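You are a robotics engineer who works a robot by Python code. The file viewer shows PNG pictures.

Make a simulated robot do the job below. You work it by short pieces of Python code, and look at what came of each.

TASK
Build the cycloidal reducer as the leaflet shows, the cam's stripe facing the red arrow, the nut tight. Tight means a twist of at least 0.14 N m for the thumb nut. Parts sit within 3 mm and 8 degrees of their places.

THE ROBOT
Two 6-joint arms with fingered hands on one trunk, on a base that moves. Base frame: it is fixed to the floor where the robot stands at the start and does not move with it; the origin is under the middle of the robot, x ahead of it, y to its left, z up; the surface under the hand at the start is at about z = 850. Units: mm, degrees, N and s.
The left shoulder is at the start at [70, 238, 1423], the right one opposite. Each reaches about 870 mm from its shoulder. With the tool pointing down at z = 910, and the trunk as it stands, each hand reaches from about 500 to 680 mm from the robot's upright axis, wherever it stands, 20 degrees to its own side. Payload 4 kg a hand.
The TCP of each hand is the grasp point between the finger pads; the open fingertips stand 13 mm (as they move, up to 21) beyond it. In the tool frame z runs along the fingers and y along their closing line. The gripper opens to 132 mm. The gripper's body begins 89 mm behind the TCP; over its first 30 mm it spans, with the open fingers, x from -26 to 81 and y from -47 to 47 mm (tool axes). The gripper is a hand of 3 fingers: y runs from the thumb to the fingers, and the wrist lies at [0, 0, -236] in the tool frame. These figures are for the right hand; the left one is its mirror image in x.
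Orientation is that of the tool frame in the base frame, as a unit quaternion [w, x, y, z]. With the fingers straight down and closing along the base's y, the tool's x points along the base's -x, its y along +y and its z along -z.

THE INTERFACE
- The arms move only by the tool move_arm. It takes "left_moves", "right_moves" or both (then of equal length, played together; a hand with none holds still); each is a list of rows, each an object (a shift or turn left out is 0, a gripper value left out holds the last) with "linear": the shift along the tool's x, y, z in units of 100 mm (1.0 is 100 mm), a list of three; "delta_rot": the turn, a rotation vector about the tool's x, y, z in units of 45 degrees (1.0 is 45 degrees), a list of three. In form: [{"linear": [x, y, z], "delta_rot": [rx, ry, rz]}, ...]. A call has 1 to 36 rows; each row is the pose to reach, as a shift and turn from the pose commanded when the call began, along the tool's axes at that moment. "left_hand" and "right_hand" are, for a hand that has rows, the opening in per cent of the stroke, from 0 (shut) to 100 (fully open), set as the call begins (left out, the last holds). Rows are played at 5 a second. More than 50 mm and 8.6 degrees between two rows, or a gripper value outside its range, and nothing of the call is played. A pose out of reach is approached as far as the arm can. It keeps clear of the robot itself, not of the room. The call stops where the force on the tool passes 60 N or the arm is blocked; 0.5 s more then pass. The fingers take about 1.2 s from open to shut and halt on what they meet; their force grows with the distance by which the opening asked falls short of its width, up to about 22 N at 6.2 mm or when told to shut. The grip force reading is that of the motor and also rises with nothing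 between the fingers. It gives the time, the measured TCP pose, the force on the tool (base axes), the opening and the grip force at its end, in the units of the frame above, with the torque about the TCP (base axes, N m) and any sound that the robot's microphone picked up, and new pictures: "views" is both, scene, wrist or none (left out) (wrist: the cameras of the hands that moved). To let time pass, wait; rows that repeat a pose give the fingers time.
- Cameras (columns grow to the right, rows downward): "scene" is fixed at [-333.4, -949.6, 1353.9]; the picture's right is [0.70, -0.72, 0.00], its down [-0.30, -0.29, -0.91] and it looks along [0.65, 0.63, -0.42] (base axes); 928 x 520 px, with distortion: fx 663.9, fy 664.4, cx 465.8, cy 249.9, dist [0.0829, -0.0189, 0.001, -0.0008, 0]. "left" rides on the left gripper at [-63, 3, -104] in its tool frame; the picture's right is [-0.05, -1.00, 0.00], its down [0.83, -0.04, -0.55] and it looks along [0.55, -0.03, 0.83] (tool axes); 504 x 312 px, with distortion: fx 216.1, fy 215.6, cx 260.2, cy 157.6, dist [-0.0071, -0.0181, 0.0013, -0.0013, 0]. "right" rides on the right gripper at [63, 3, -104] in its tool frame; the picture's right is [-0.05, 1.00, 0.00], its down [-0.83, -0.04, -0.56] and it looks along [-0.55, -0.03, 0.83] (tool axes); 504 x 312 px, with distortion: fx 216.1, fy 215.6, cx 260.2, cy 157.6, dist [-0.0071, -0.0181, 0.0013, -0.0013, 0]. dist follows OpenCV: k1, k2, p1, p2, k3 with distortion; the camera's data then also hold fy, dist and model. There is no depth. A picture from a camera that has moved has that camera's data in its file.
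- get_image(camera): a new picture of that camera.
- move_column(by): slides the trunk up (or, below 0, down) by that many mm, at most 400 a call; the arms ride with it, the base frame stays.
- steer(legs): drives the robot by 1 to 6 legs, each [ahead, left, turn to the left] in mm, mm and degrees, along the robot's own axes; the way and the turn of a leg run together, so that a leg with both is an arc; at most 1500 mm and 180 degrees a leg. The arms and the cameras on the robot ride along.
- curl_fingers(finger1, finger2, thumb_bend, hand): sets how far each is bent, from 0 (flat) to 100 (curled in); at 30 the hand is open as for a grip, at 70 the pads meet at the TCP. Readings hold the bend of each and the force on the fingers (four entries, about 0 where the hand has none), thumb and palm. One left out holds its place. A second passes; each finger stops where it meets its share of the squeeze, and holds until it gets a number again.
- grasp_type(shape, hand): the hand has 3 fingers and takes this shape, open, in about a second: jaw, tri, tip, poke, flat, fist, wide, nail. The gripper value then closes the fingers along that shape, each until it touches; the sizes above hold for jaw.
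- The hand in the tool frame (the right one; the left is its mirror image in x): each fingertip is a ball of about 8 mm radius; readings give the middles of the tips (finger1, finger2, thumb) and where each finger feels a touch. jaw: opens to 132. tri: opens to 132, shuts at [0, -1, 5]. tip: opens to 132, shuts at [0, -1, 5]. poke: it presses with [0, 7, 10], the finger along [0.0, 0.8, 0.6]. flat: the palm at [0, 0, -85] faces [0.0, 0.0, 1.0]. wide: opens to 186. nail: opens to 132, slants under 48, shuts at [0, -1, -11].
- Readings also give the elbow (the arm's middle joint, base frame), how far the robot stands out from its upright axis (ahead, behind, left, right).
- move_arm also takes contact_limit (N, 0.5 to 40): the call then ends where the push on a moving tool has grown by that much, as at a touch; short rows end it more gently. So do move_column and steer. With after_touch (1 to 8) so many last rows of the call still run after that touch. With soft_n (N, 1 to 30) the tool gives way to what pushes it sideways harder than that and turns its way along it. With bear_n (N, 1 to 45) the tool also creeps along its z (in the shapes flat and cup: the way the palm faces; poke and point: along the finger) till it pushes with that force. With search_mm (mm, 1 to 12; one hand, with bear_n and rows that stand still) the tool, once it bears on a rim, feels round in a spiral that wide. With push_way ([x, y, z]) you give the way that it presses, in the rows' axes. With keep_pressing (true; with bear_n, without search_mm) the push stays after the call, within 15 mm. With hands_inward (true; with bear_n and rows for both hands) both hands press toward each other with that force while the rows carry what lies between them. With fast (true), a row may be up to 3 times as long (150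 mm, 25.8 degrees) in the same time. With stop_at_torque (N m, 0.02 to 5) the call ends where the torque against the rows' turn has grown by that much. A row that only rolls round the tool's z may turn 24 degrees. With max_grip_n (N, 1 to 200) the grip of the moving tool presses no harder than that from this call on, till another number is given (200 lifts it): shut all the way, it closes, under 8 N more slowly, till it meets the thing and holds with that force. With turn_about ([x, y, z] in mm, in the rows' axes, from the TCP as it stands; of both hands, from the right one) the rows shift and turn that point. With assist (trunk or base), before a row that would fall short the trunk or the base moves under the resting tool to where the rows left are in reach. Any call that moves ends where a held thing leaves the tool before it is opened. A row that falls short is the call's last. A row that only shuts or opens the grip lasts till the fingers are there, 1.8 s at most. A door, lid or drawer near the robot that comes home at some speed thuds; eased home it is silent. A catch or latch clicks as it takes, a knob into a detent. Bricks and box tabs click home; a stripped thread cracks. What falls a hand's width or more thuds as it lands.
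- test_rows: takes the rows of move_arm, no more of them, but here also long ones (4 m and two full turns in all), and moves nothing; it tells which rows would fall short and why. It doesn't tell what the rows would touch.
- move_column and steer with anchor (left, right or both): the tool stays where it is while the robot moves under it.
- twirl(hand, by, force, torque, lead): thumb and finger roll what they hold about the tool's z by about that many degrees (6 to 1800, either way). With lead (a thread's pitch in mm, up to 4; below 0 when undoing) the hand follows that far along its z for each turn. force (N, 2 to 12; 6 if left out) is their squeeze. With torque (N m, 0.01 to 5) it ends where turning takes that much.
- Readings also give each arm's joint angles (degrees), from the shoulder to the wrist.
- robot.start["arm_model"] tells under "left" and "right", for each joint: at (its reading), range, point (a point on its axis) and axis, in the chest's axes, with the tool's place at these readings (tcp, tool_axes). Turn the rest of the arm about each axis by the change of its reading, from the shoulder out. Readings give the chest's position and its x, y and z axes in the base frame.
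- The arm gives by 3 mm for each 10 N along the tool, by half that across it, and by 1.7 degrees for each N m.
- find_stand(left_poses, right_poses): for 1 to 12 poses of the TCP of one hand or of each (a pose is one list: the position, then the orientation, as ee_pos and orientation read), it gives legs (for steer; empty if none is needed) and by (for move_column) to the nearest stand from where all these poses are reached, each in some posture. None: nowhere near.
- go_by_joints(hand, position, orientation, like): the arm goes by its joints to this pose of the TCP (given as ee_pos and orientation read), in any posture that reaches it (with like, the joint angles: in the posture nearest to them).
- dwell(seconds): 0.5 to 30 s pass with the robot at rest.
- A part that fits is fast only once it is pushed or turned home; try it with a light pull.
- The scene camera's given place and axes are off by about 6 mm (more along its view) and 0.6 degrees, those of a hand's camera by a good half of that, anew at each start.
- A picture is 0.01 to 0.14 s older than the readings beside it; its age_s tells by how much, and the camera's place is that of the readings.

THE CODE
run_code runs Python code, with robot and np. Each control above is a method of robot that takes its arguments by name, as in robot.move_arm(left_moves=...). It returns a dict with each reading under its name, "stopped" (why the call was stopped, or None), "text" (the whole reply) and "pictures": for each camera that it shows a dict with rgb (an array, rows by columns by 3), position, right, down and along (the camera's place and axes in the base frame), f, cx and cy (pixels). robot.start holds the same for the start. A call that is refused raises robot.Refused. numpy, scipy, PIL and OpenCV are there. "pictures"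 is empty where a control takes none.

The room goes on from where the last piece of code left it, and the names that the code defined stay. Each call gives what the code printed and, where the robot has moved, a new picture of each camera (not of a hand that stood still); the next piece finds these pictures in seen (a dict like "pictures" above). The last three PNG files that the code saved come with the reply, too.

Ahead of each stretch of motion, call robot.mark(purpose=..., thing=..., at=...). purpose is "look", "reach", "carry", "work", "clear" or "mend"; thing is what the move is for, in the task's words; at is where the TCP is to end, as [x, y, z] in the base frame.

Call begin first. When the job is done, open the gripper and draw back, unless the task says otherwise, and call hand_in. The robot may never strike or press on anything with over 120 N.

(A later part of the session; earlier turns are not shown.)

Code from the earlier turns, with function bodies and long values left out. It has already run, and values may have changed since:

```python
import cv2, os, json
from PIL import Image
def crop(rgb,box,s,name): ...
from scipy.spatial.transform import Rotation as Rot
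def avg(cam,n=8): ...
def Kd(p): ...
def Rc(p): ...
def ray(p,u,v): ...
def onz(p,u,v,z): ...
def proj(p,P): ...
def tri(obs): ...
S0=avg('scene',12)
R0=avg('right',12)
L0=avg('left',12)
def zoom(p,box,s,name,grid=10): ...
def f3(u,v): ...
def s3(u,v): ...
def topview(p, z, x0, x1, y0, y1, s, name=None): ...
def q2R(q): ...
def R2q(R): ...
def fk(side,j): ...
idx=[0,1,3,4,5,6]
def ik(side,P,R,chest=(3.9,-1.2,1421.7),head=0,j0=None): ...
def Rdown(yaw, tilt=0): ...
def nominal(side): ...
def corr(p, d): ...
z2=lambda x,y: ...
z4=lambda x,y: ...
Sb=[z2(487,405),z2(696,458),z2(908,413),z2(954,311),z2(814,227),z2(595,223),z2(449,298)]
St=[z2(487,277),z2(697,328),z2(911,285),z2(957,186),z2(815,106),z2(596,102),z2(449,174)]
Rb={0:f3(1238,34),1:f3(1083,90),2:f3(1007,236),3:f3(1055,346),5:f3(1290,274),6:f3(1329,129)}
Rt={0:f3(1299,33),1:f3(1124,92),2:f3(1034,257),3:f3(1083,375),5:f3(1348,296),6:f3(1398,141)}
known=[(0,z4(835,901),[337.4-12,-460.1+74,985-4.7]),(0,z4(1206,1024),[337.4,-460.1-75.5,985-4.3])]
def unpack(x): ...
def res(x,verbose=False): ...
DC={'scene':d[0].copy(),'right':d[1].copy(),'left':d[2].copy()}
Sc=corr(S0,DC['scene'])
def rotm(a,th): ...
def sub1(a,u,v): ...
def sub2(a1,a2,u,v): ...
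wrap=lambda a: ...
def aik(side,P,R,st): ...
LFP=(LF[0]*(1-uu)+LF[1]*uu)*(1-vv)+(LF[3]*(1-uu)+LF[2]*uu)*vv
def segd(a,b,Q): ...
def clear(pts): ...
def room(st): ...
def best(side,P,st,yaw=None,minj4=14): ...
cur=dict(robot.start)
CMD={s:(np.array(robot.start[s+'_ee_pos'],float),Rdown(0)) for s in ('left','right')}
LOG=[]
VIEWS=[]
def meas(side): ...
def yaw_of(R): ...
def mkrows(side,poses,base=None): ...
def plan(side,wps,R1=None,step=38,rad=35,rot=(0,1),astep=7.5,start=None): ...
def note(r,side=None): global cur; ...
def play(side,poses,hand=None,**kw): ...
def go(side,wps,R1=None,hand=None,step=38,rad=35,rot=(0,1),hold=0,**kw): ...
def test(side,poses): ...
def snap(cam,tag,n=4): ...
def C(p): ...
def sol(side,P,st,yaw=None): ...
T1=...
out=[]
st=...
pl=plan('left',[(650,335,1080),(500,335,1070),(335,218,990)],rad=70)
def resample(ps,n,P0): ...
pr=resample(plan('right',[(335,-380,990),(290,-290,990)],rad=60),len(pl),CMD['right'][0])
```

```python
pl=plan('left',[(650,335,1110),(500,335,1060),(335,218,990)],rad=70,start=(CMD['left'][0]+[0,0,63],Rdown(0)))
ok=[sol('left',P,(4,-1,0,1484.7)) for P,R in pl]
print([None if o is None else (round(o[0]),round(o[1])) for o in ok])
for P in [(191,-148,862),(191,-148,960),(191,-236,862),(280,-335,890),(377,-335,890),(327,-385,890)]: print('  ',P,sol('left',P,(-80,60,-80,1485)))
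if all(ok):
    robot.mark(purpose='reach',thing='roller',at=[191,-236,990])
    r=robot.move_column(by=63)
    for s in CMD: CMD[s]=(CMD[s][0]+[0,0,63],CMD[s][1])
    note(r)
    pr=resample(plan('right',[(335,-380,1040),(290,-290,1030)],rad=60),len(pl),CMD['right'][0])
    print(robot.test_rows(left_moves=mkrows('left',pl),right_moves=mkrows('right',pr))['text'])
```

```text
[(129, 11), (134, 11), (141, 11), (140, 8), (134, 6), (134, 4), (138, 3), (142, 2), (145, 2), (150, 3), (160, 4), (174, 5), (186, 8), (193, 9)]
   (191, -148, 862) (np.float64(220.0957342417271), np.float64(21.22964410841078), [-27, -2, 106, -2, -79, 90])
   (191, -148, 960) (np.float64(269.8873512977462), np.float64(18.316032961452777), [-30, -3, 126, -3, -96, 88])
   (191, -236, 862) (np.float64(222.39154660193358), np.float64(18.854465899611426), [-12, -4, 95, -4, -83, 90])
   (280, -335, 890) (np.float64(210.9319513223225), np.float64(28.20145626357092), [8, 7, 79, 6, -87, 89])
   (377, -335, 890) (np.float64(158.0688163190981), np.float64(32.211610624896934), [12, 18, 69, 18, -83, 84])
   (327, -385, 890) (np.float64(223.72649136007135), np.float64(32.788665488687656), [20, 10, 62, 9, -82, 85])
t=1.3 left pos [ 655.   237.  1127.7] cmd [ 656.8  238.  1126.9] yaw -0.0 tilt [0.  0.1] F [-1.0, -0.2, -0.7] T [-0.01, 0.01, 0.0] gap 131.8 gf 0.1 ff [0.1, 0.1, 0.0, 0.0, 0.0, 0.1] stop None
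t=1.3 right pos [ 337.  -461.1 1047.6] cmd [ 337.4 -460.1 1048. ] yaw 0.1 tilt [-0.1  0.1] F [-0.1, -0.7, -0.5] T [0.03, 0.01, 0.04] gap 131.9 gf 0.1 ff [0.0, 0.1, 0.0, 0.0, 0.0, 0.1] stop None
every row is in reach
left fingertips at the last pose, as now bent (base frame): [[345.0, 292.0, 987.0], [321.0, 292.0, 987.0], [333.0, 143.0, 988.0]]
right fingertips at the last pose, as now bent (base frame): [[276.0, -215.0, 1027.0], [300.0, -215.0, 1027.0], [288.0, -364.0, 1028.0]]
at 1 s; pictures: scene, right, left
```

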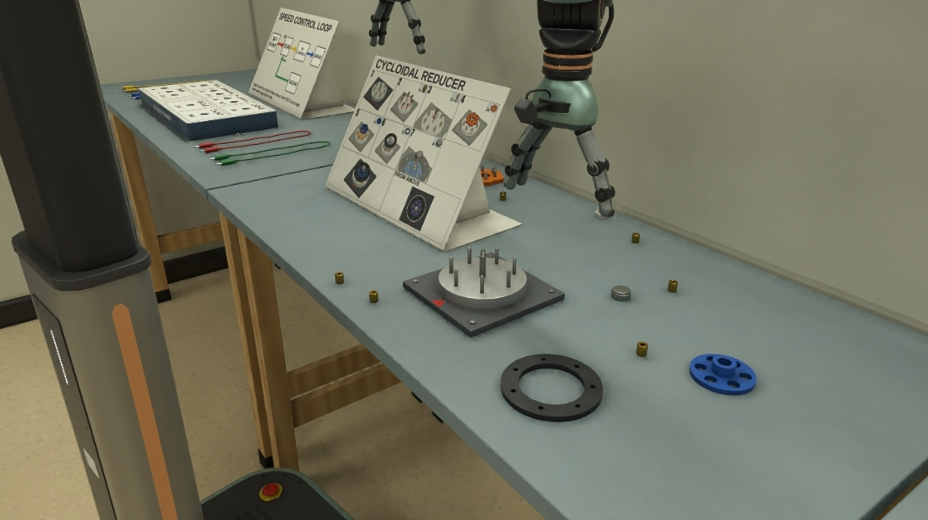

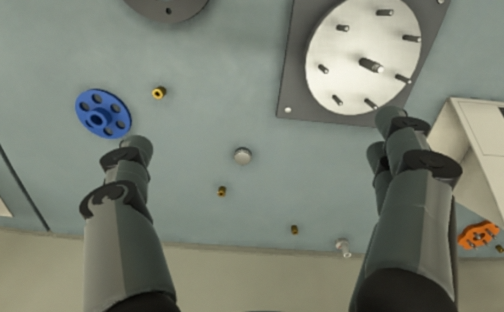

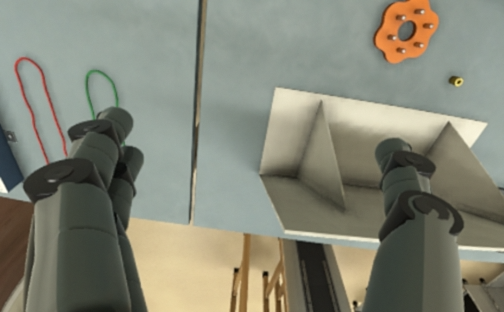

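```python
R1=snap('right','up');L1=snap('left','up');S1=snap('scene','up')
for p in (R0,R1,L0,L1):
    P,R=p['ee']; print(p['cam'],(R.T@(p['position']-P)).round(2),np.degrees(Rot.from_matrix(Rc(p)@R@nominal(p['cam'])[1].T).as_rotvec()).round(2))
zoom(R1,(424,200,504,280),12,'z1.png');zoom(L1,(344,0,504,130),8,'z2.png')
print(onz(C(R1),499.5,248,859).round(),onz(C(R1),479,236,862).round(),proj(C(R1),[646,-93,859]))
```

```text
right [  62.7     3.43 -103.47] [0. 0. 0.]
right [  62.4     4.43 -103.07] [-0.07 -0.17  0.06]
left [ -64.2     2.61 -104.59] [0. 0. 0.]
left [ -66.2     2.31 -103.3 ] [-0.14 -0.1   0.05]
[772. 117. 859.] [708.  21. 862.] [[442.05227997 219.44493851]]
at 1 s; pictures: z1.png, z2.png
```

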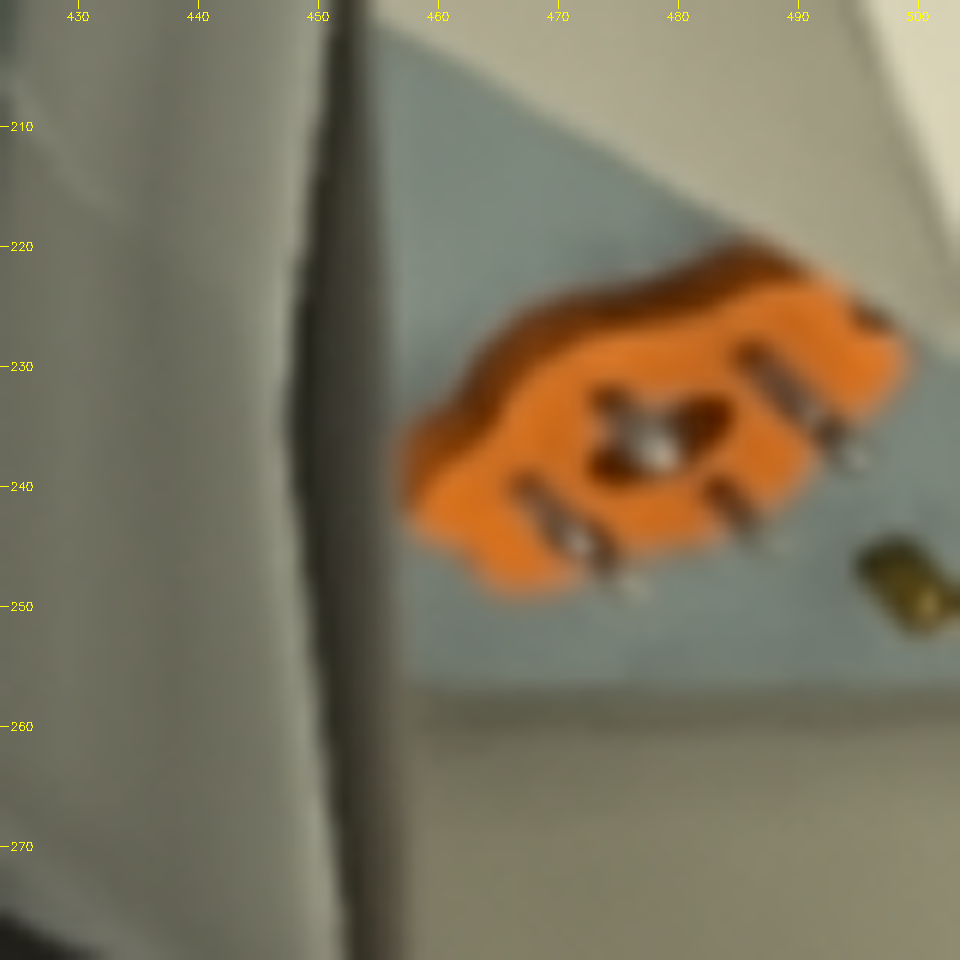

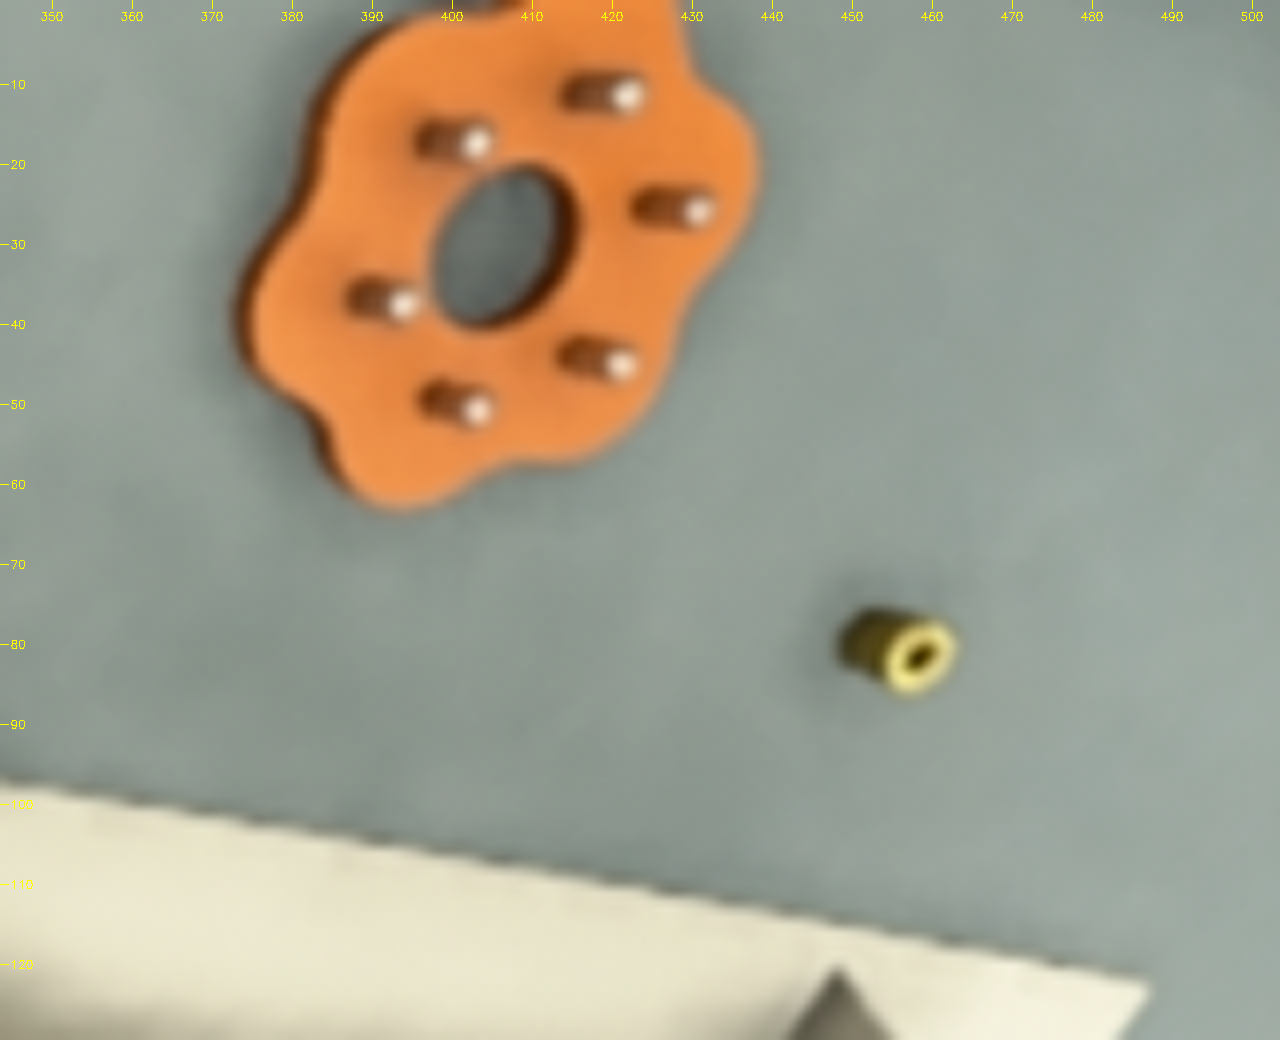

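```python
print(L1['position']-L0['position'],R1['position']-R0['position'],np.degrees(Rot.from_matrix(Rc(L1)@Rc(L0).T).as_rotvec()),np.degrees(Rot.from_matrix(Rc(R1)@Rc(R0).T).as_rotvec()))
T2=[(772,117,863),(772,117,910),(712,23,872),(712,23,910),(646,-93,864),(646,-93,905),(690,-200,920),(712,-298,880),(654,-404,864),(290,-335,890),(370,-335,950)]
out=[]
for h in range(-95,-54,5):
  for x in range(20,101,10):
    for y in range(-60,161,20):
      if min(room(np.array([x,y,h])))<25: continue
      st=(x,y,h,1485); sc=[]
      for P in T2:
          s_=sol('left',P,st)
          if s_ is None: break
          sc.append(s_)
      else: out.append((round(min(s[0] for s in sc)),round(min(s[1] for s in sc)),st,np.round(room(np.array(st[:3])))))
out.sort(key=lambda o:-(o[0]+min(o[1],10)))
for o in out[:10]: print(o)
if out:
  for P in T2+[(191,-148,866),(191,-236,866)]: print(P,sol('left',P,out[0][2]))
az=[ray(Sc,*p) for p in [(150,255),(62,283),(12,240)]];o=Sc['position'];k=[a[0]/a[1] for a in az];w=(k[1]-k[2])*(-o[1])/(k[1]+k[2])
print('w',w,'xback',o[0]+k[1]*(-w-o[1]),'xfront',o[0]+k[0]*(-w-o[1]))
zoom(L1,(200,200,504,312),4,'z1.png',20)
```

```text
[ 0.2 -1.3 62.5] [-0.1  0.  62.2] [-0.13510677 -0.10439817  0.05085633] [-0.06565773 -0.16973047  0.05942878]
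(66, 1, (60, -60, -70, 1485), array([ 34., 101.]))
(64, -8, (50, -60, -70, 1485), array([ 44., 108.]))
(772, 117, 863) (np.float64(122.49386031925799), np.float64(21.38477245517933), [-28, 56, 35, 97, -47, 24])
(772, 117, 910) (np.float64(171.21598641298573), np.float64(16.67903960267708), [-49, 67, 53, 113, -40, 31])
(712, 23, 872) (np.float64(118.08969103676719), np.float64(22.68642416953378), [-43, 61, 70, 82, -40, 62])
(712, 23, 910) (np.float64(148.15155330921743), np.float64(5.9126782074771285), [-60, 76, 78, 97, -29, 66])
(646, -93, 864) (np.float64(65.59372002007878), np.float64(34.15913083193573), [-31, 51, 83, 54, -55, 84])
(646, -93, 905) (np.float64(93.86227436828268), np.float64(23.010831787412513), [-40, 62, 92, 61, -51, 92])
(690, -200, 920) (np.float64(107.21076193166057), np.float64(36.98875529488981), [-10, 48, 79, 50, -73, 81])
(712, -298, 880) (np.float64(71.77998722299138), np.float64(34.188719569548084), [18, 32, 48, 32, -72, 68])
(654, -404, 864) (np.float64(89.43434591221559), np.float64(12.565139606651712), [36, 19, 27, 17, -65, 71])
(290, -335, 890) (np.float64(204.5757450360714), np.float64(0.8336768805567374), [-14, -22, 97, -22, -83, 87])
(370, -335, 950) (np.float64(175.96174980978643), np.float64(13.565908729264663), [-9, -9, 108, -9, -99, 87])
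(191, -148, 866) None
(191, -236, 866) None
w 101.4219577417597 xback -163.41854717373 xfront -61.254022594672335
at 1 s; pictures: z1.png
```

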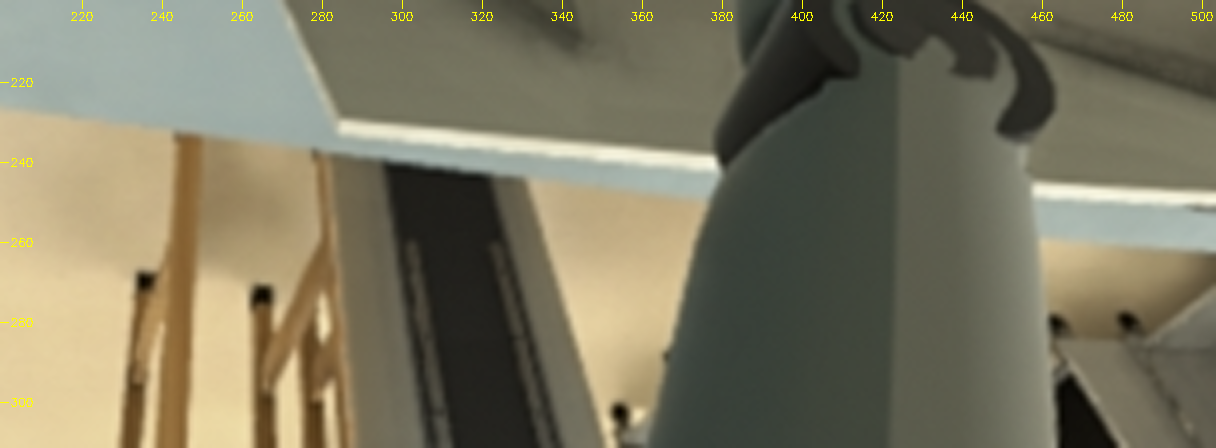

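```python
for uv in [(236,270),(265,273),(352,302),(465,280),(481,280),(245,237)]: print(uv,onz(C(L1),*uv,0).round())
print(tri([(C(L1),284,231),(Sc,*z4(303,222))]))
robot.mark(purpose='reach',thing='roller',at=[191,-236,990])
r=robot.move_arm(left_moves=mkrows('left',pl),right_moves=mkrows('right',pr),left_hand=30)
CMD['left']=pl[-1];CMD['right']=pr[-1]; note(r); print(cur['stands out'],cur['robot x, y, heading'],cur['chest position'],cur['left_fingertips'])
```

```text
(236, 270) [-1525.   377.     0.]
(265, 273) [-1568.    70.     0.]
(352, 302) [-2214. -1067.     0.]
(465, 280) [-1695. -2296.     0.]
(481, 280) [-1717. -2539.     0.]
(245, 237) [-967.  290.    0.]
(array([ 573.05201948,  212.68037416, 1115.68371002]), [array([-1. ,  1.5]), array([0.6, 0.4])])
t=5.3 left pos [332.5 217.5 991. ] cmd [335. 218. 990.] yaw -0.0 tilt [0.  0.1] F [0.5, 0.9, 0.4] T [-0.01, 0.01, -0.01] gap 39.1 gf 0.1 ff [0.1, 0.0, 0.1, 0.0, 0.0, 0.1] stop None
t=5.3 right pos [ 286.8 -290.3 1032.4] cmd [ 290. -290. 1030.] yaw 0.1 tilt [-0.1  0.1] F [0.1, -0.1, -0.1] T [-0.01, -0.03, 0.04] gap 131.9 gf 0.1 ff [0.0, 0.0, 0.0, 0.0, 0.0, 0.0] stop None
  | left joints allow a turn about the tool's z of: [260.0, -80.0] | right joints allow a turn about the tool's z of: [240.0, -90.0]
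[420.0, 235.0, 297.0, 435.0] [1.9, 1.4, 0.1] [1.0, -1.4, 1485.3] [[-10.9, 26.9, 4.5], [12.4, 27.2, 5.7], [-0.8, -28.5, 3.5]]
at 5 s; pictures: scene, right, left
```

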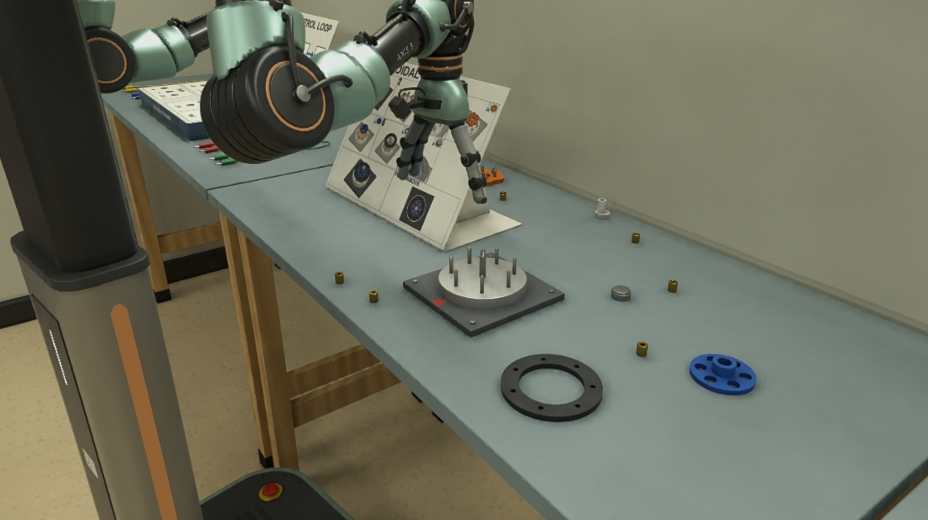

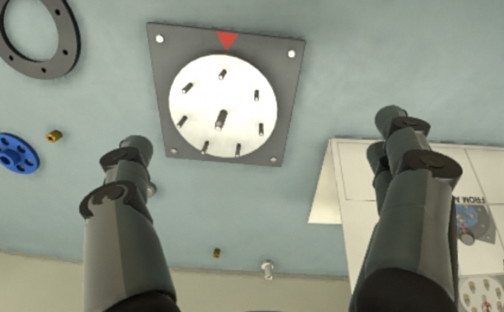

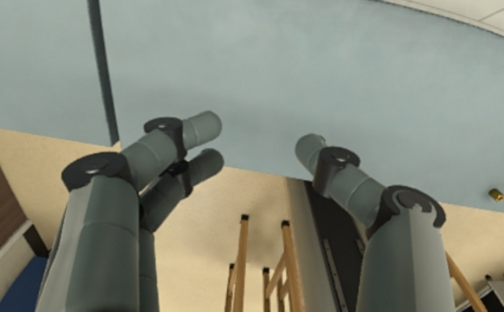

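```python
R2=snap('right','tuck');S2=snap('scene','tuck',2);L2=snap('left','tuck',2)
def drive(x,y,h,**kw):
    x0,y0,h0=cur['robot x, y, heading']; th=np.radians(h-h0)
    d=rotm([0,0,1],np.radians(-h0)-th/2)[:2,:2]@np.array([x-x0,y-y0])*((th/2)/np.sin(th/2) if abs(th)>1e-4 else 1)
    r=robot.steer(legs=[[float(d[0]),float(d[1]),float(h-h0)]],**kw)
    x1,y1,h1=r['robot x, y, heading']; Rz=rotm([0,0,1],np.radians(h1-h0))
    for s in CMD:
        if kw.get('anchor') in (s,'both'): continue
        CMD[s]=(Rz@(CMD[s][0]-[x0,y0,0])+[x1,y1,0],Rz@CMD[s][1])
    note(r); print(r['robot x, y, heading'],r['chest position']); return r
r=drive(-80,60,-80)
```

```text
t=9.4 left pos [ 192.8 -227.1  990.8] cmd [ 189.9 -232.6  990. ] yaw -79.4 tilt [-0.   0.2] F [0.1, -0.7, 0.0] T [-0.01, 0.02, 0.0] gap 39.1 gf 0.1 ff [0.1, 0.0, 0.0, 0.0, 0.0, 0.0] stop None
t=9.4 right pos [-314.3 -276.1 1032.4] cmd [-318.  -279.2 1030. ] yaw -79.4 tilt [-0.   0.2] F [0.0, 0.4, -0.1] T [0.02, 0.02, 0.02] gap 131.9 gf 0.1 ff [0.0, 0.1, 0.1, 0.1, 0.0, 0.0] stop None
[-82.8, 56.4, -79.6] [-82.9, 57.8, 1485.6]
at 9 s; pictures: scene, right, left
```

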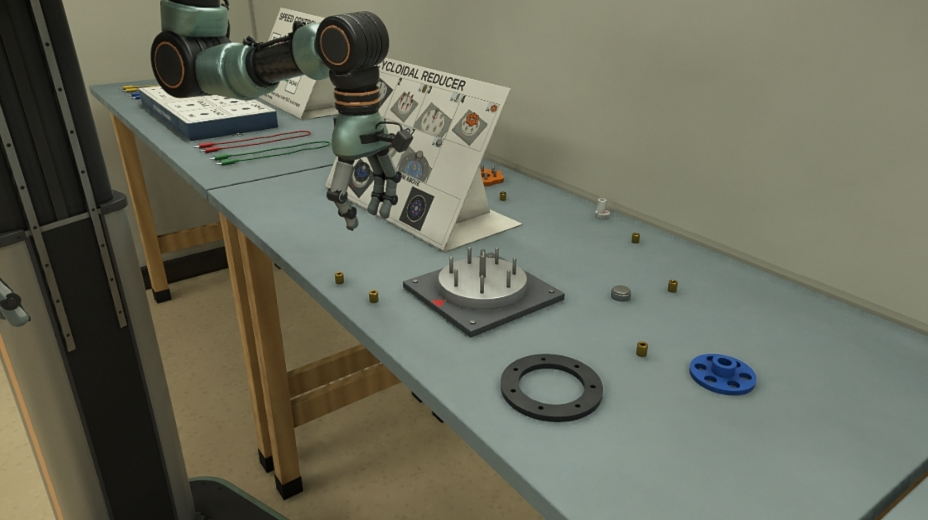

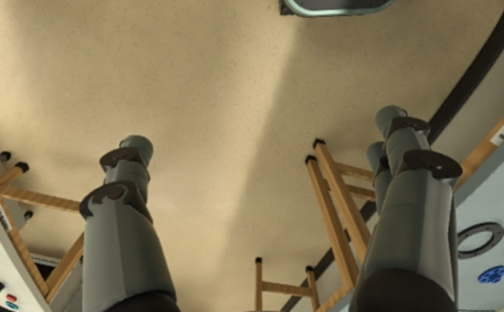

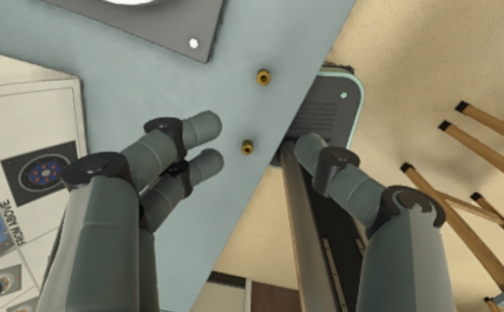

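```python
L3=snap('left','alpha');S3=snap('scene','alpha')
for p in VIEWS:
    if p['cam']!='scene':
        P,R=p['ee']; print(p['cam'],(R.T@(p['position']-P)).round(2),np.degrees(Rot.from_matrix(Rc(p)@R@nominal(p['cam'])[1].T).as_rotvec()).round(2))
zoom(L3,(170,30,340,190),6,'z1.png');zoom(S3,(315,160,425,310),7,'z2.png')
print(onz(C(L3),263.5,76,866),onz(C(L3),247,148,866),cur['left_fingertips'],cur['left_joint angles'])
```

```text
right [  62.7     3.43 -103.47] [0. 0. 0.]
left [ -64.2     2.61 -104.59] [0. 0. 0.]
right [  62.4     4.43 -103.07] [-0.07 -0.17  0.06]
left [ -66.2     2.31 -103.3 ] [-0.14 -0.1   0.05]
right [  62.4     4.73 -102.97] [-0.11 -0.11  0.03]
left [ -65.7     4.51 -103.69] [-0.05 -0.02 -0.09]
left [ -63.05    3.61 -103.88] [-0.22  0.03 -0.04]
[ 191.95049171 -237.38437133  866.        ] [ 191.23104821 -150.70863806  866.        ] [[-10.9, 26.9, 4.5], [12.4, 27.2, 5.7], [-0.8, -28.5, 3.5]] [-14.2, -5.9, 0.0, 120.5, -6.1, -106.2, 86.9]
at 9 s; pictures: z1.png, z2.png
```

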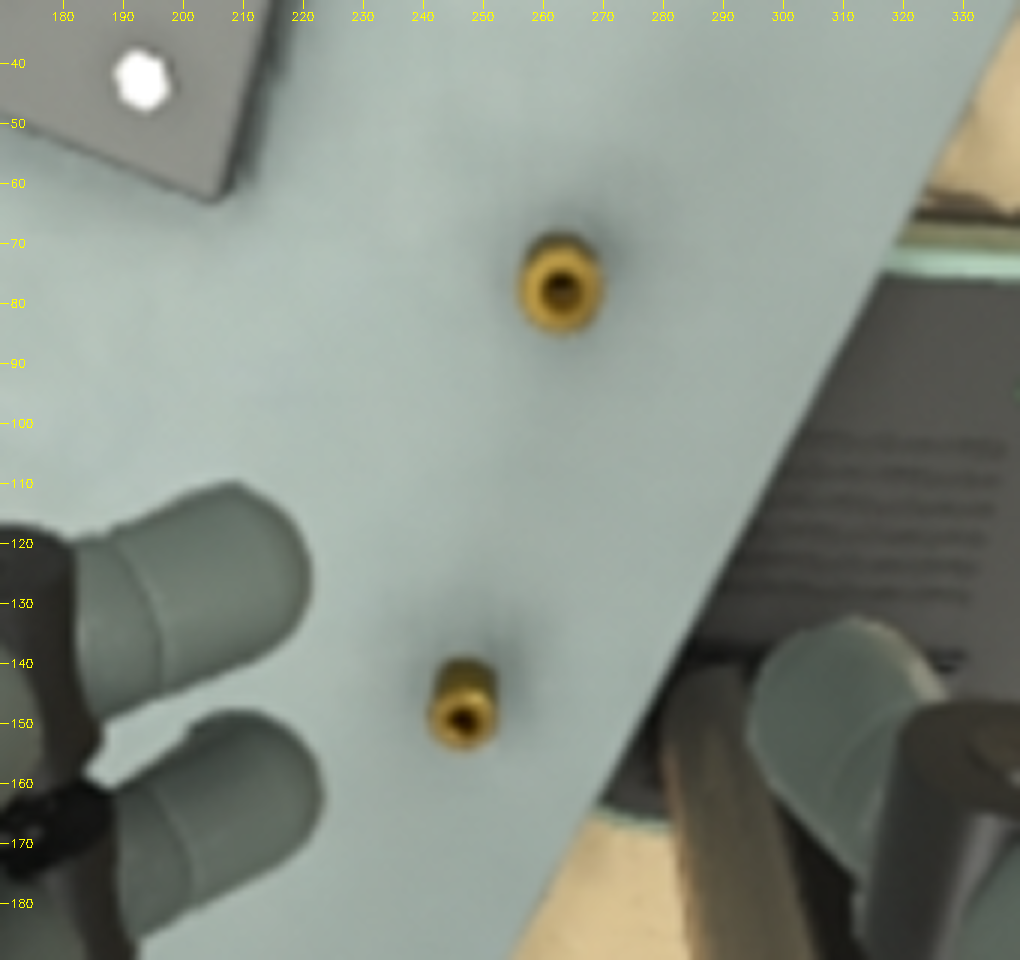

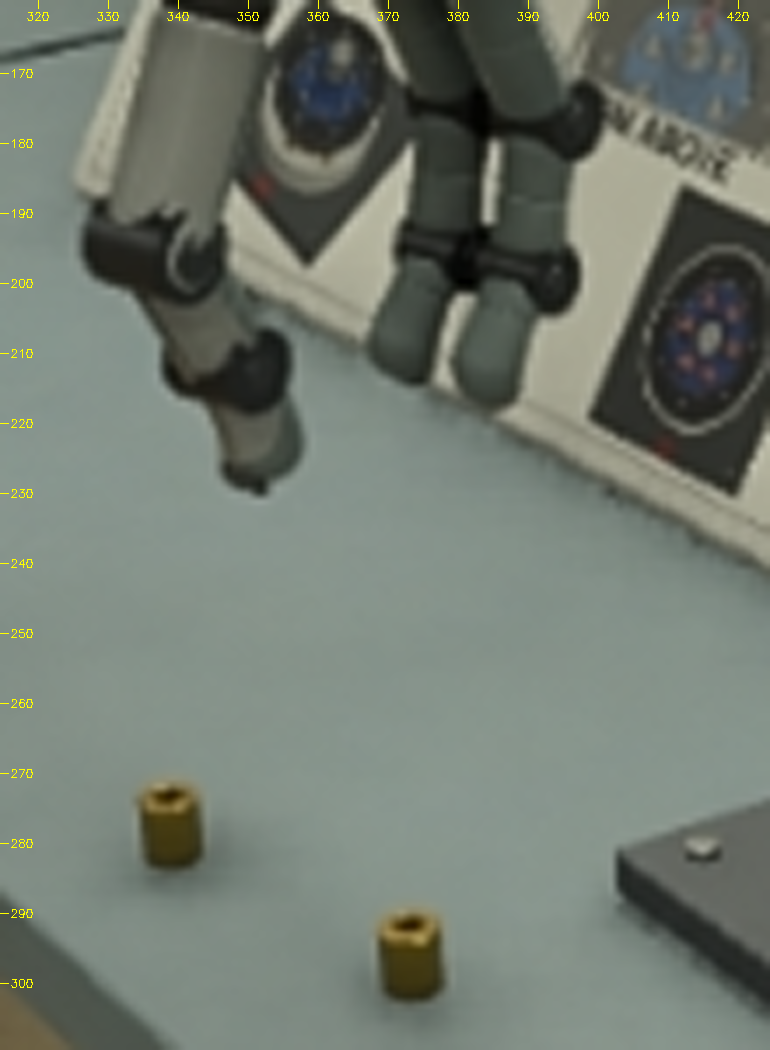

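```python
def sync(side):
    P,R=meas(side); CMD[side]=(P,Rdown(yaw_of(R)))
sync('left')
Rg=CMD['left'][1]
tg=np.array([192,-236,903])-Rg@[0,3,0]
robot.mark(purpose='reach',thing='roller',at=[float(tg[0]),float(tg[1]),867])
go('left',[tg],step=30)
L4=snap('left','preF');S4=snap('scene','preF')
zoom(L4,(170,60,340,220),6,'z1.png');zoom(S4,(315,190,425,320),7,'z2.png')
```

```text
t=10.5 left pos [ 188.3 -236.7  901.6] cmd [ 189.1 -236.6  903. ] yaw -79.4 tilt [-0.   0.3] F [-0.1, 0.2, 0.3] T [-0.02, 0.01, -0.03] gap 39.1 gf 0.1 ff [0.0, 0.0, 0.0, 0.0, 0.0, 0.0] stop None
  | left joints allow a turn about the tool's z of: [260.0, -80.0]
at 11 s; pictures: scene, left, z1.png, z2.png
```

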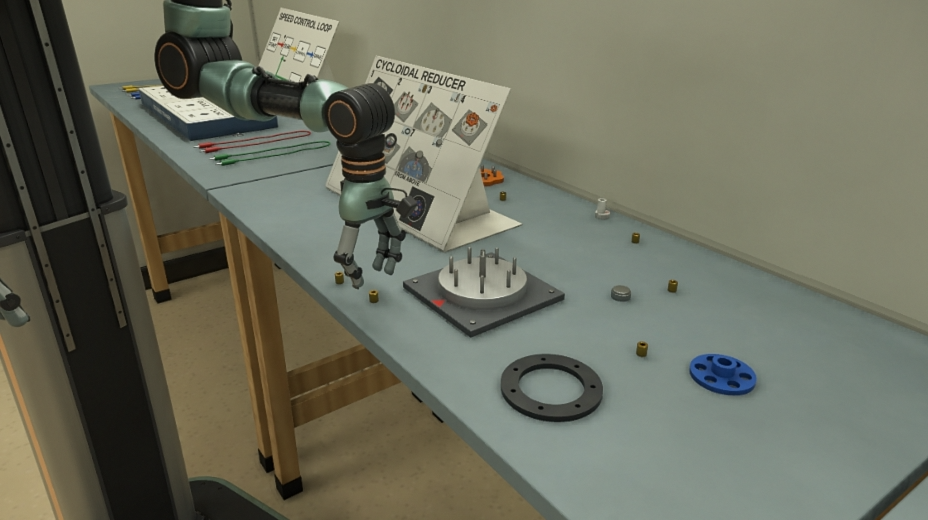

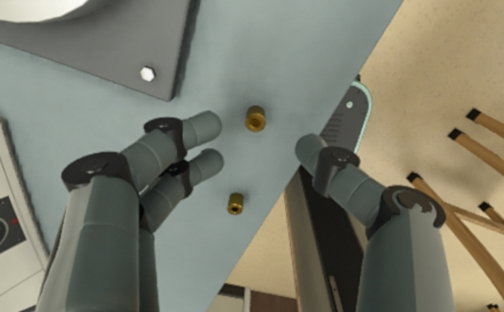

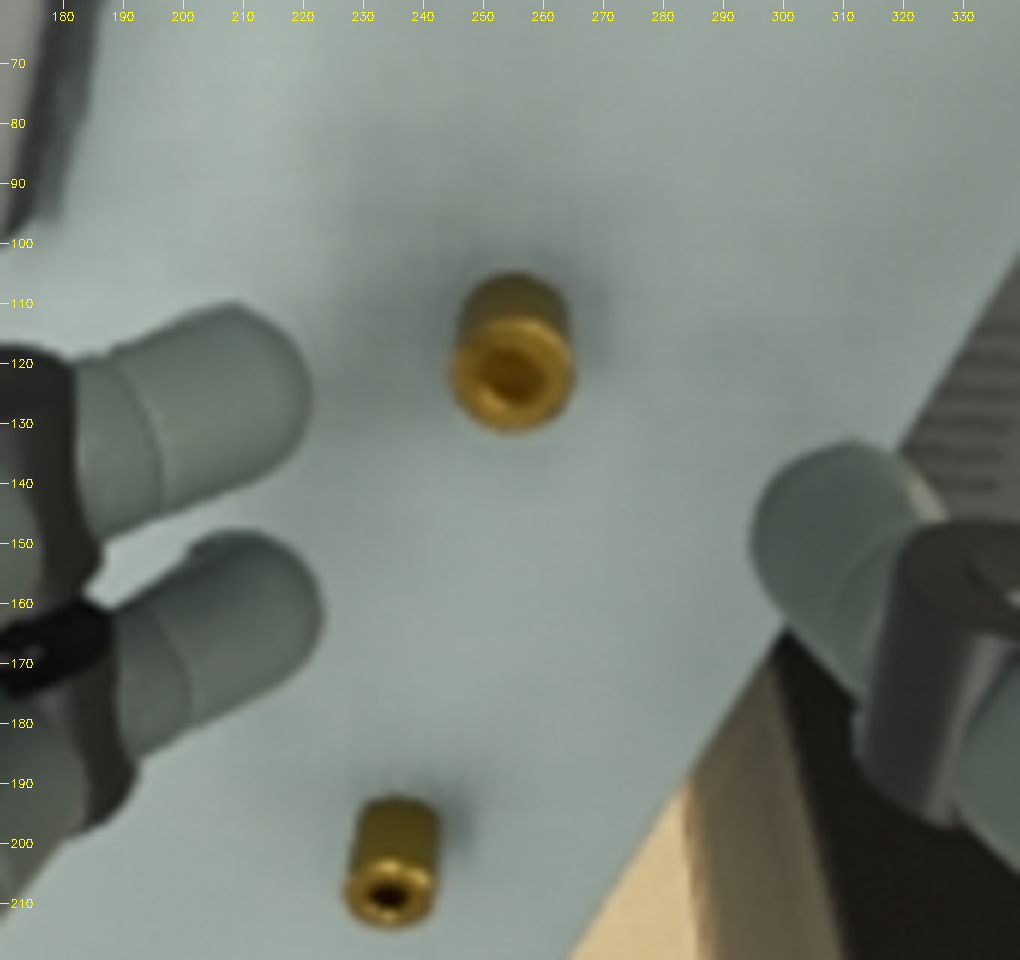

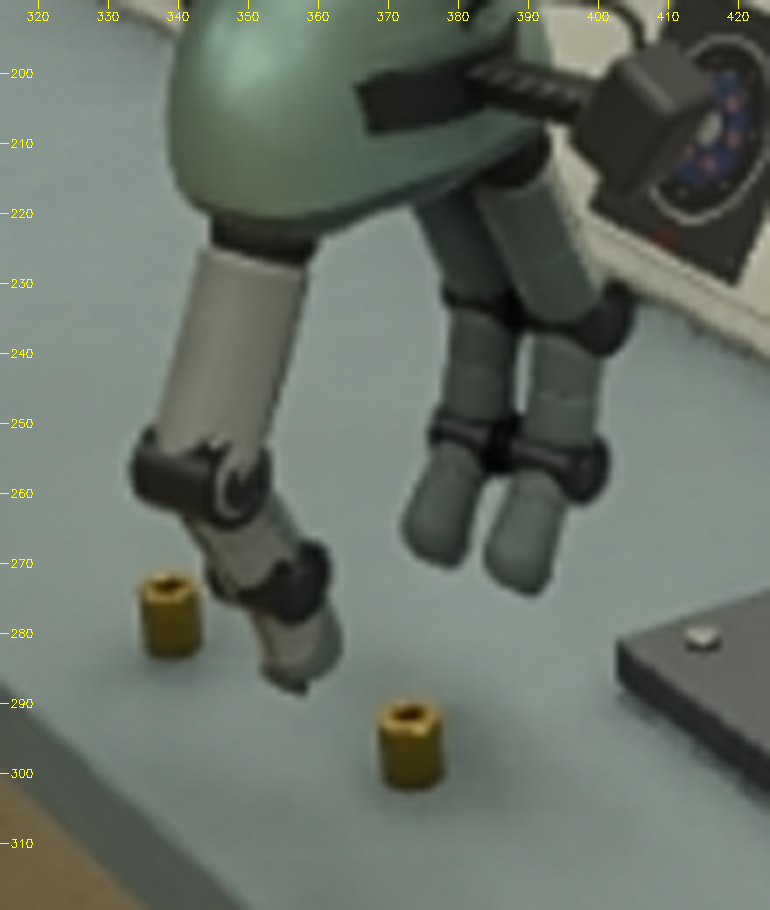

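```python
from scipy.ndimage import map_coordinates, gaussian_filter1d
def mountR(side):
    Rs=[Rc(p)@p['ee'][1] for p in VIEWS if p['cam']==side]; return Rot.from_matrix(Rs).mean().as_matrix()
MR={s:mountR(s) for s in ('left','right')}; MT={'left':np.array([-63.2,3,-104.]),'right':np.array([63.2,3,-104.])}
def fused(p):
    # tool pose from the mean of the arm reading and the camera's data
    s=p['cam'];P,R=p['ee'];R2=Rc(p).T@MR[s];Rm=Rot.from_matrix([R,R2]).mean().as_matrix()
    return (P+np.array(p['position'])-Rm@MT[s])/2,Rm
def camof(p,dm,dv=None):
    # -> (o,Rcam,K,dist)
    K,d=Kd(p)
    if p['cam']=='scene': o=np.array(p['position']);R=Rc(p)
    else:
        if 'fu' not in p: p['fu']=fused(p)
        P,Rt=p['fu']
        if dv is not None: P=P+dv[:3];Rt=Rot.from_rotvec(np.radians(dv[3:])).as_matrix()@Rt
        o=P+Rt@MT[p['cam']];R=MR[p['cam']]@Rt.T
    return o+R.T@dm[:3],Rot.from_rotvec(np.radians(dm[3:6])).as_matrix()@R,K,d
def pj(c,P):
    o,R,K,d=c;X=(np.asarray(P,float)-o)@R.T;x=X[...,0]/X[...,2];y=X[...,1]/X[...,2];r2=x*x+y*y;k=1+d[0]*r2+d[1]*r2*r2
    return np.stack([(x*k+2*d[2]*x*y+d[3]*(r2+2*x*x))*K[0,0]+K[0,2],(y*k+d[2]*(r2+2*y*y)+2*d[3]*x*y)*K[1,1]+K[1,2]],-1)
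def asp(p,c):
    q=dict(p);q['position']=c[0];q['right'],q['down'],q['along']=c[1];return q
TH=np.linspace(0,2*np.pi,72,endpoint=False);CS=np.stack([np.cos(TH),np.sin(TH),0*TH],1)
def circ(x,y,z,r): return np.array([x,y,z])+r*CS
def cyl(x,y,z0,z1,r): return np.r_[circ(x,y,z0,r),circ(x,y,z1,r)]
def profile(p,q,n,hw):
    t=np.arange(-hw,hw+.01,.125);xy=q[:,None,:]+t[None,:,None]*n[:,None,:]
    if 'spl' not in p:
        from scipy.ndimage import spline_filter
        p['spl']=[spline_filter(p['f32'][...,k],3,mode='nearest') for k in range(3)]
    return t,np.stack([map_coordinates(p['spl'][k],[xy[...,1],xy[...,0]],order=3,prefilter=False,mode='nearest') for k in range(3)],-1)
def edges(p,q,n,hw=2.5,w=None,thr=4):
    t,pr=profile(p,q,n,hw);g=np.gradient(gaussian_filter1d(pr,3,axis=1,mode='nearest'),.125,axis=1)
    m=np.linalg.norm(g,axis=2)/1.73 if w is None else -(g@np.array(w,float))
    i=m.argmax(1);ok=(i>2)&(i<len(t)-3)&(m.max(1)>thr);H,W=p['rgb'].shape[:2]
    ok&=(q[:,0]>3)&(q[:,0]<W-4)&(q[:,1]>3)&(q[:,1]<H-4)
    return q+t[i][:,None]*n,ok
def hull_samples(uv,sp=1.5):
    h=cv2.convexHull(uv.astype(np.float32))[:,0].astype(float);h=np.r_[h,h[:1]];s=np.r_[0,np.cumsum(np.linalg.norm(np.diff(h,axis=0),axis=1))]
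    f=lambda u:np.stack([np.interp(u%s[-1],s,h[:,0]),np.interp(u%s[-1],s,h[:,1])],1)
    u=np.linspace(0,s[-1],max(12,int(s[-1]/sp)),endpoint=False);q=f(u);tg=f(u+.6)-f(u-.6);n=np.stack([tg[:,1],-tg[:,0]],1);n/=np.linalg.norm(n,axis=1)[:,None]
    n*=np.sign(((q-h.mean(0))*n).sum(1))[:,None];return q,n
def hull_res(uv,q,n): return (q*n).sum(1)-(uv@n.T).max(0)
def overlay(p,box,s,name,curves=(),pts=()):
    zoom(p,box,s,name,10 if s>=5 else 20);im=np.array(Image.open(name));T=lambda uv:((np.asarray(uv)-box[:2]+.5)*s-.5)
    for c in curves: cv2.polylines(im,[np.round(T(c)*8).astype(np.int32)],True,(255,0,255),1,cv2.LINE_AA,3)
    for c in pts:
        for u in np.atleast_2d(T(c)): cv2.circle(im,(int(round(u[0])),int(round(u[1]))),2,(0,255,0),-1)
    Image.fromarray(im).save(name)
def hullc(uv): return cv2.convexHull(uv.astype(np.float32))[:,0]
class BA:
    def __init__(s): s.v={};s.pri={};s.obs=[]
    def par(s,n,val,sig=None,mean=None):
        s.v[n]=np.atleast_1d(np.array(val,float))
        if sig is not None: s.pri[n]=(s.v[n].copy() if mean is None else np.atleast_1d(np.array(mean,float)),np.array(sig,float))
    def vi(s,p):
        i=[k for k,q in enumerate(VIEWS) if q is p][0];n='v%d'%i
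        if p['cam']!='scene' and n not in s.v: s.par(n,np.zeros(6),[.6,.6,.6,.07,.07,.07])
        return n
    def cam(s,p,v=None):
        v=v or s.v; return camof(p,v['m_'+p['cam']],v.get(s.vi(p)))
    def tool(s,p):
        dv=s.v[s.vi(p)];P,R=p.setdefault('fu',fused(p));return P+dv[:3],Rot.from_rotvec(np.radians(dv[3:])).as_matrix()@R
    def add(s,p,name,deps,fn):
        s.obs=[o for o in s.obs if not(o[0] is p and o[1]==name)]
        d=list(deps)+([] if p is None else ['m_'+p['cam']]+([s.vi(p)] if p['cam']!='scene' else []))
        s.obs.append((p,name,d,fn))
    def pt(s,p,name,deps,f,uv,sig=.4):
        uv=np.array(uv,float);s.add(p,name,deps,lambda v,c:((pj(c,f(v))-uv)/sig).ravel())
    def hull(s,p,name,deps,f,hw=2.5,w=None,thr=4,keep=None,sig=.25,sp=1.5):
        q,n=hull_samples(pj(s.cam(p),f(s.v)),sp);e,ok=edges(p,q,n,hw,w,thr)
        if keep is not None: ok&=keep(q,n)
        e=e[ok];n=n[ok]
        if len(e)>2:
            sg=sig*max(1,np.sqrt(len(e)/12));s.add(p,name,deps,lambda v,c:hull_res(pj(c,f(v)),e,n)/sg)
        return e
    def solve(s,free=None,it=8,show=False):
        names=[n for n in s.v if free is None or n in free];off={};N=0
        for n in names: off[n]=N;N+=len(s.v[n])
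        obs=[o for o in s.obs if any(d in off for d in o[2])]
        ev=lambda o,v:o[3](v,None if o[0] is None else s.cam(o[0],v))
        for k in range(it):
            H=np.eye(N)*1e-6;g=np.zeros(N)
            for o in obs:
                r=ev(o,s.v);cols=[];J=[]
                for d in o[2]:
                    if d not in off: continue
                    for i in range(len(s.v[d])):
                        s.v[d][i]+=1e-3;J.append((ev(o,s.v)-r)/1e-3);s.v[d][i]-=1e-3;cols.append(off[d]+i)
                J=np.array(J).T;sc=max(1.5*min(1,np.sqrt(12/len(r))),2*np.median(np.abs(r)));w=1/(1+(r/sc)**2)
                H[np.ix_(cols,cols)]+=J.T@(J*w[:,None]);g[cols]+=J.T@(w*r)
            for n,(m,sg) in s.pri.items():
                if n in off:
                    i=np.arange(off[n],off[n]+len(m));H[i,i]+=1/sg**2;g[i]+=(s.v[n]-m)/sg**2
            dx=-np.linalg.solve(H,g)
            for n in names: s.v[n]+=dx[off[n]:off[n]+len(s.v[n])]
            if np.abs(dx).max()<.01: break
        sd=np.sqrt(np.diag(np.linalg.inv(H)));s.sd={n:sd[off[n]:off[n]+len(s.v[n])] for n in names}
        if show:
            for o in obs:
                r=ev(o,s.v);m=np.sqrt(np.mean(r**2)*max(1,len(r)/12))
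                if m>show: print('  resid',o[0] and (o[0]['cam'],o[0]['tag']),o[1],round(m,1),len(r))
    def show(s,*ns):
        for n in ns: print(n,s.v[n].round(2),'+-',s.sd.get(n,np.zeros(1)).round(2))
B=BA()
B.par('m_scene',DC['scene'],[6,6,9,.6,.6,.6],np.zeros(6))
for s_ in('left','right'): B.par('m_'+s_,DC[s_],[3,3,4,.35,.35,.35],np.zeros(6))
B.par('zT',853,8);B.par('rol',[7,14],[2,3])
B.par('fx',[326.9,-335,170.8]);B.par('fd',[50.5,26,52.5,71,68,2.7],[5,5,5,5,5,1])  # pitch R, base top, pin top, shaft top (over table), base R, pin r
def pinxy(v,k): a=np.radians(v['fx'][2]+k*360/7);return v['fx'][:2]+v['fd'][0]*np.array([np.cos(a),np.sin(a)])
FD=['fx','fd','zT']
pinb=lambda k:(lambda v:np.r_[pinxy(v,k),v['zT']+v['fd'][1]]);pint=lambda k:(lambda v:np.r_[pinxy(v,k),v['zT']+v['fd'][2]])
shaft=lambda v:np.r_[v['fx'][:2],v['zT']+v['fd'][3]]
for k in range(7):
    B.pt(S0,'b%d'%k,FD,pinb(k),Sb[k],.6);B.pt(S0,'t%d'%k,FD,pint(k),St[k],.6)
    if k in Rb: B.pt(R0,'b%d'%k,FD,pinb(k),Rb[k],.6);B.pt(R0,'t%d'%k,FD,pint(k),Rt[k],.5)
B.pt(S0,'sh',FD,shaft,z2(704,124),.6);B.pt(R0,'sh',FD,shaft,f3(1254,255))
for n,xy in dict(A=(355,-598),B=(540,-540),C=(654,-404),D=(646,-93),E=(191,-149),F=(192,-236.5),G=(772,117)).items(): B.par('r'+n,xy,30)
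rolf=lambda n:(lambda v:cyl(*v['r'+n],v['zT'][0],v['zT'][0]+v['rol'][1],v['rol'][0]))
YW=(.5,.2,-.7)
def addrol(p,n,hw=3): return B.hull(p,'r'+n,['r'+n,'zT','rol'],rolf(n),hw,YW,2)
for c,uv,P in known: B.pt(S0,'tip%d'%uv[0],[],lambda v,P=P:np.array(P),uv,1.2)
RV=[(S2,'ABCDEF'),(R0,'ABCD'),(R1,'ABC'),(R2,'AC'),(L0,'D'),(L1,'D'),(L3,'EF'),(L4,'EF')]
for rep in range(3):
    for p,ns in RV:
        for n in ns: addrol(p,n,3.5 if rep==0 else 2.5)
    B.solve(show=2 if rep==2 else False)
B.show('m_scene','m_left','m_right','zT','rol','fx','fd','rE','rF')
overlay(L4,(200,90,300,220),8,'z1.png',[hullc(pj(B.cam(L4),rolf(n)(B.v))) for n in 'EF'])
overlay(R2,(140,10,320,180),6,'z2.png',[pj(B.cam(R2),circ(*B.v['fx'][:2],B.v['zT'][0]+B.v['fd'][1],68))],[pj(B.cam(R2),f(k)(B.v)) for k in range(7) for f in (pinb,pint)])
```

```text
resid ('right', 'up') rA 4.2 25
  resid ('left', 'alpha') rF 2.4 29
  resid ('left', 'preF') rF 2.2 46
m_scene [-2.   -2.23 -9.17  0.94  0.19  0.25] +- [2.66 1.39 3.37 0.06 0.14 0.11]
m_left [ 0.04 -1.59  7.17  0.07 -0.16  0.24] +- [1.61 1.36 1.55 0.21 0.18 0.21]
m_right [ 1.62  2.65 -4.16 -0.13 -0.09 -0.1 ] +- [1.52 1.27 1.79 0.11 0.12 0.12]
zT [851.81] +- [1.36]
rol [ 6.08 14.45] +- [0.04 0.14]
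fx [ 325.45 -336.11  170.85] +- [1.56 1.35 0.2 ]
fd [50.27 28.52 55.16 73.53 68.    2.7 ] +- [0.25 0.69 0.63 0.74 5.   1.  ]
rE [ 190.31 -149.75] +- [1.15 1.24]
rF [ 191.67 -235.08] +- [1.23 1.21]
at 11 s; pictures: z1.png, z2.png
```

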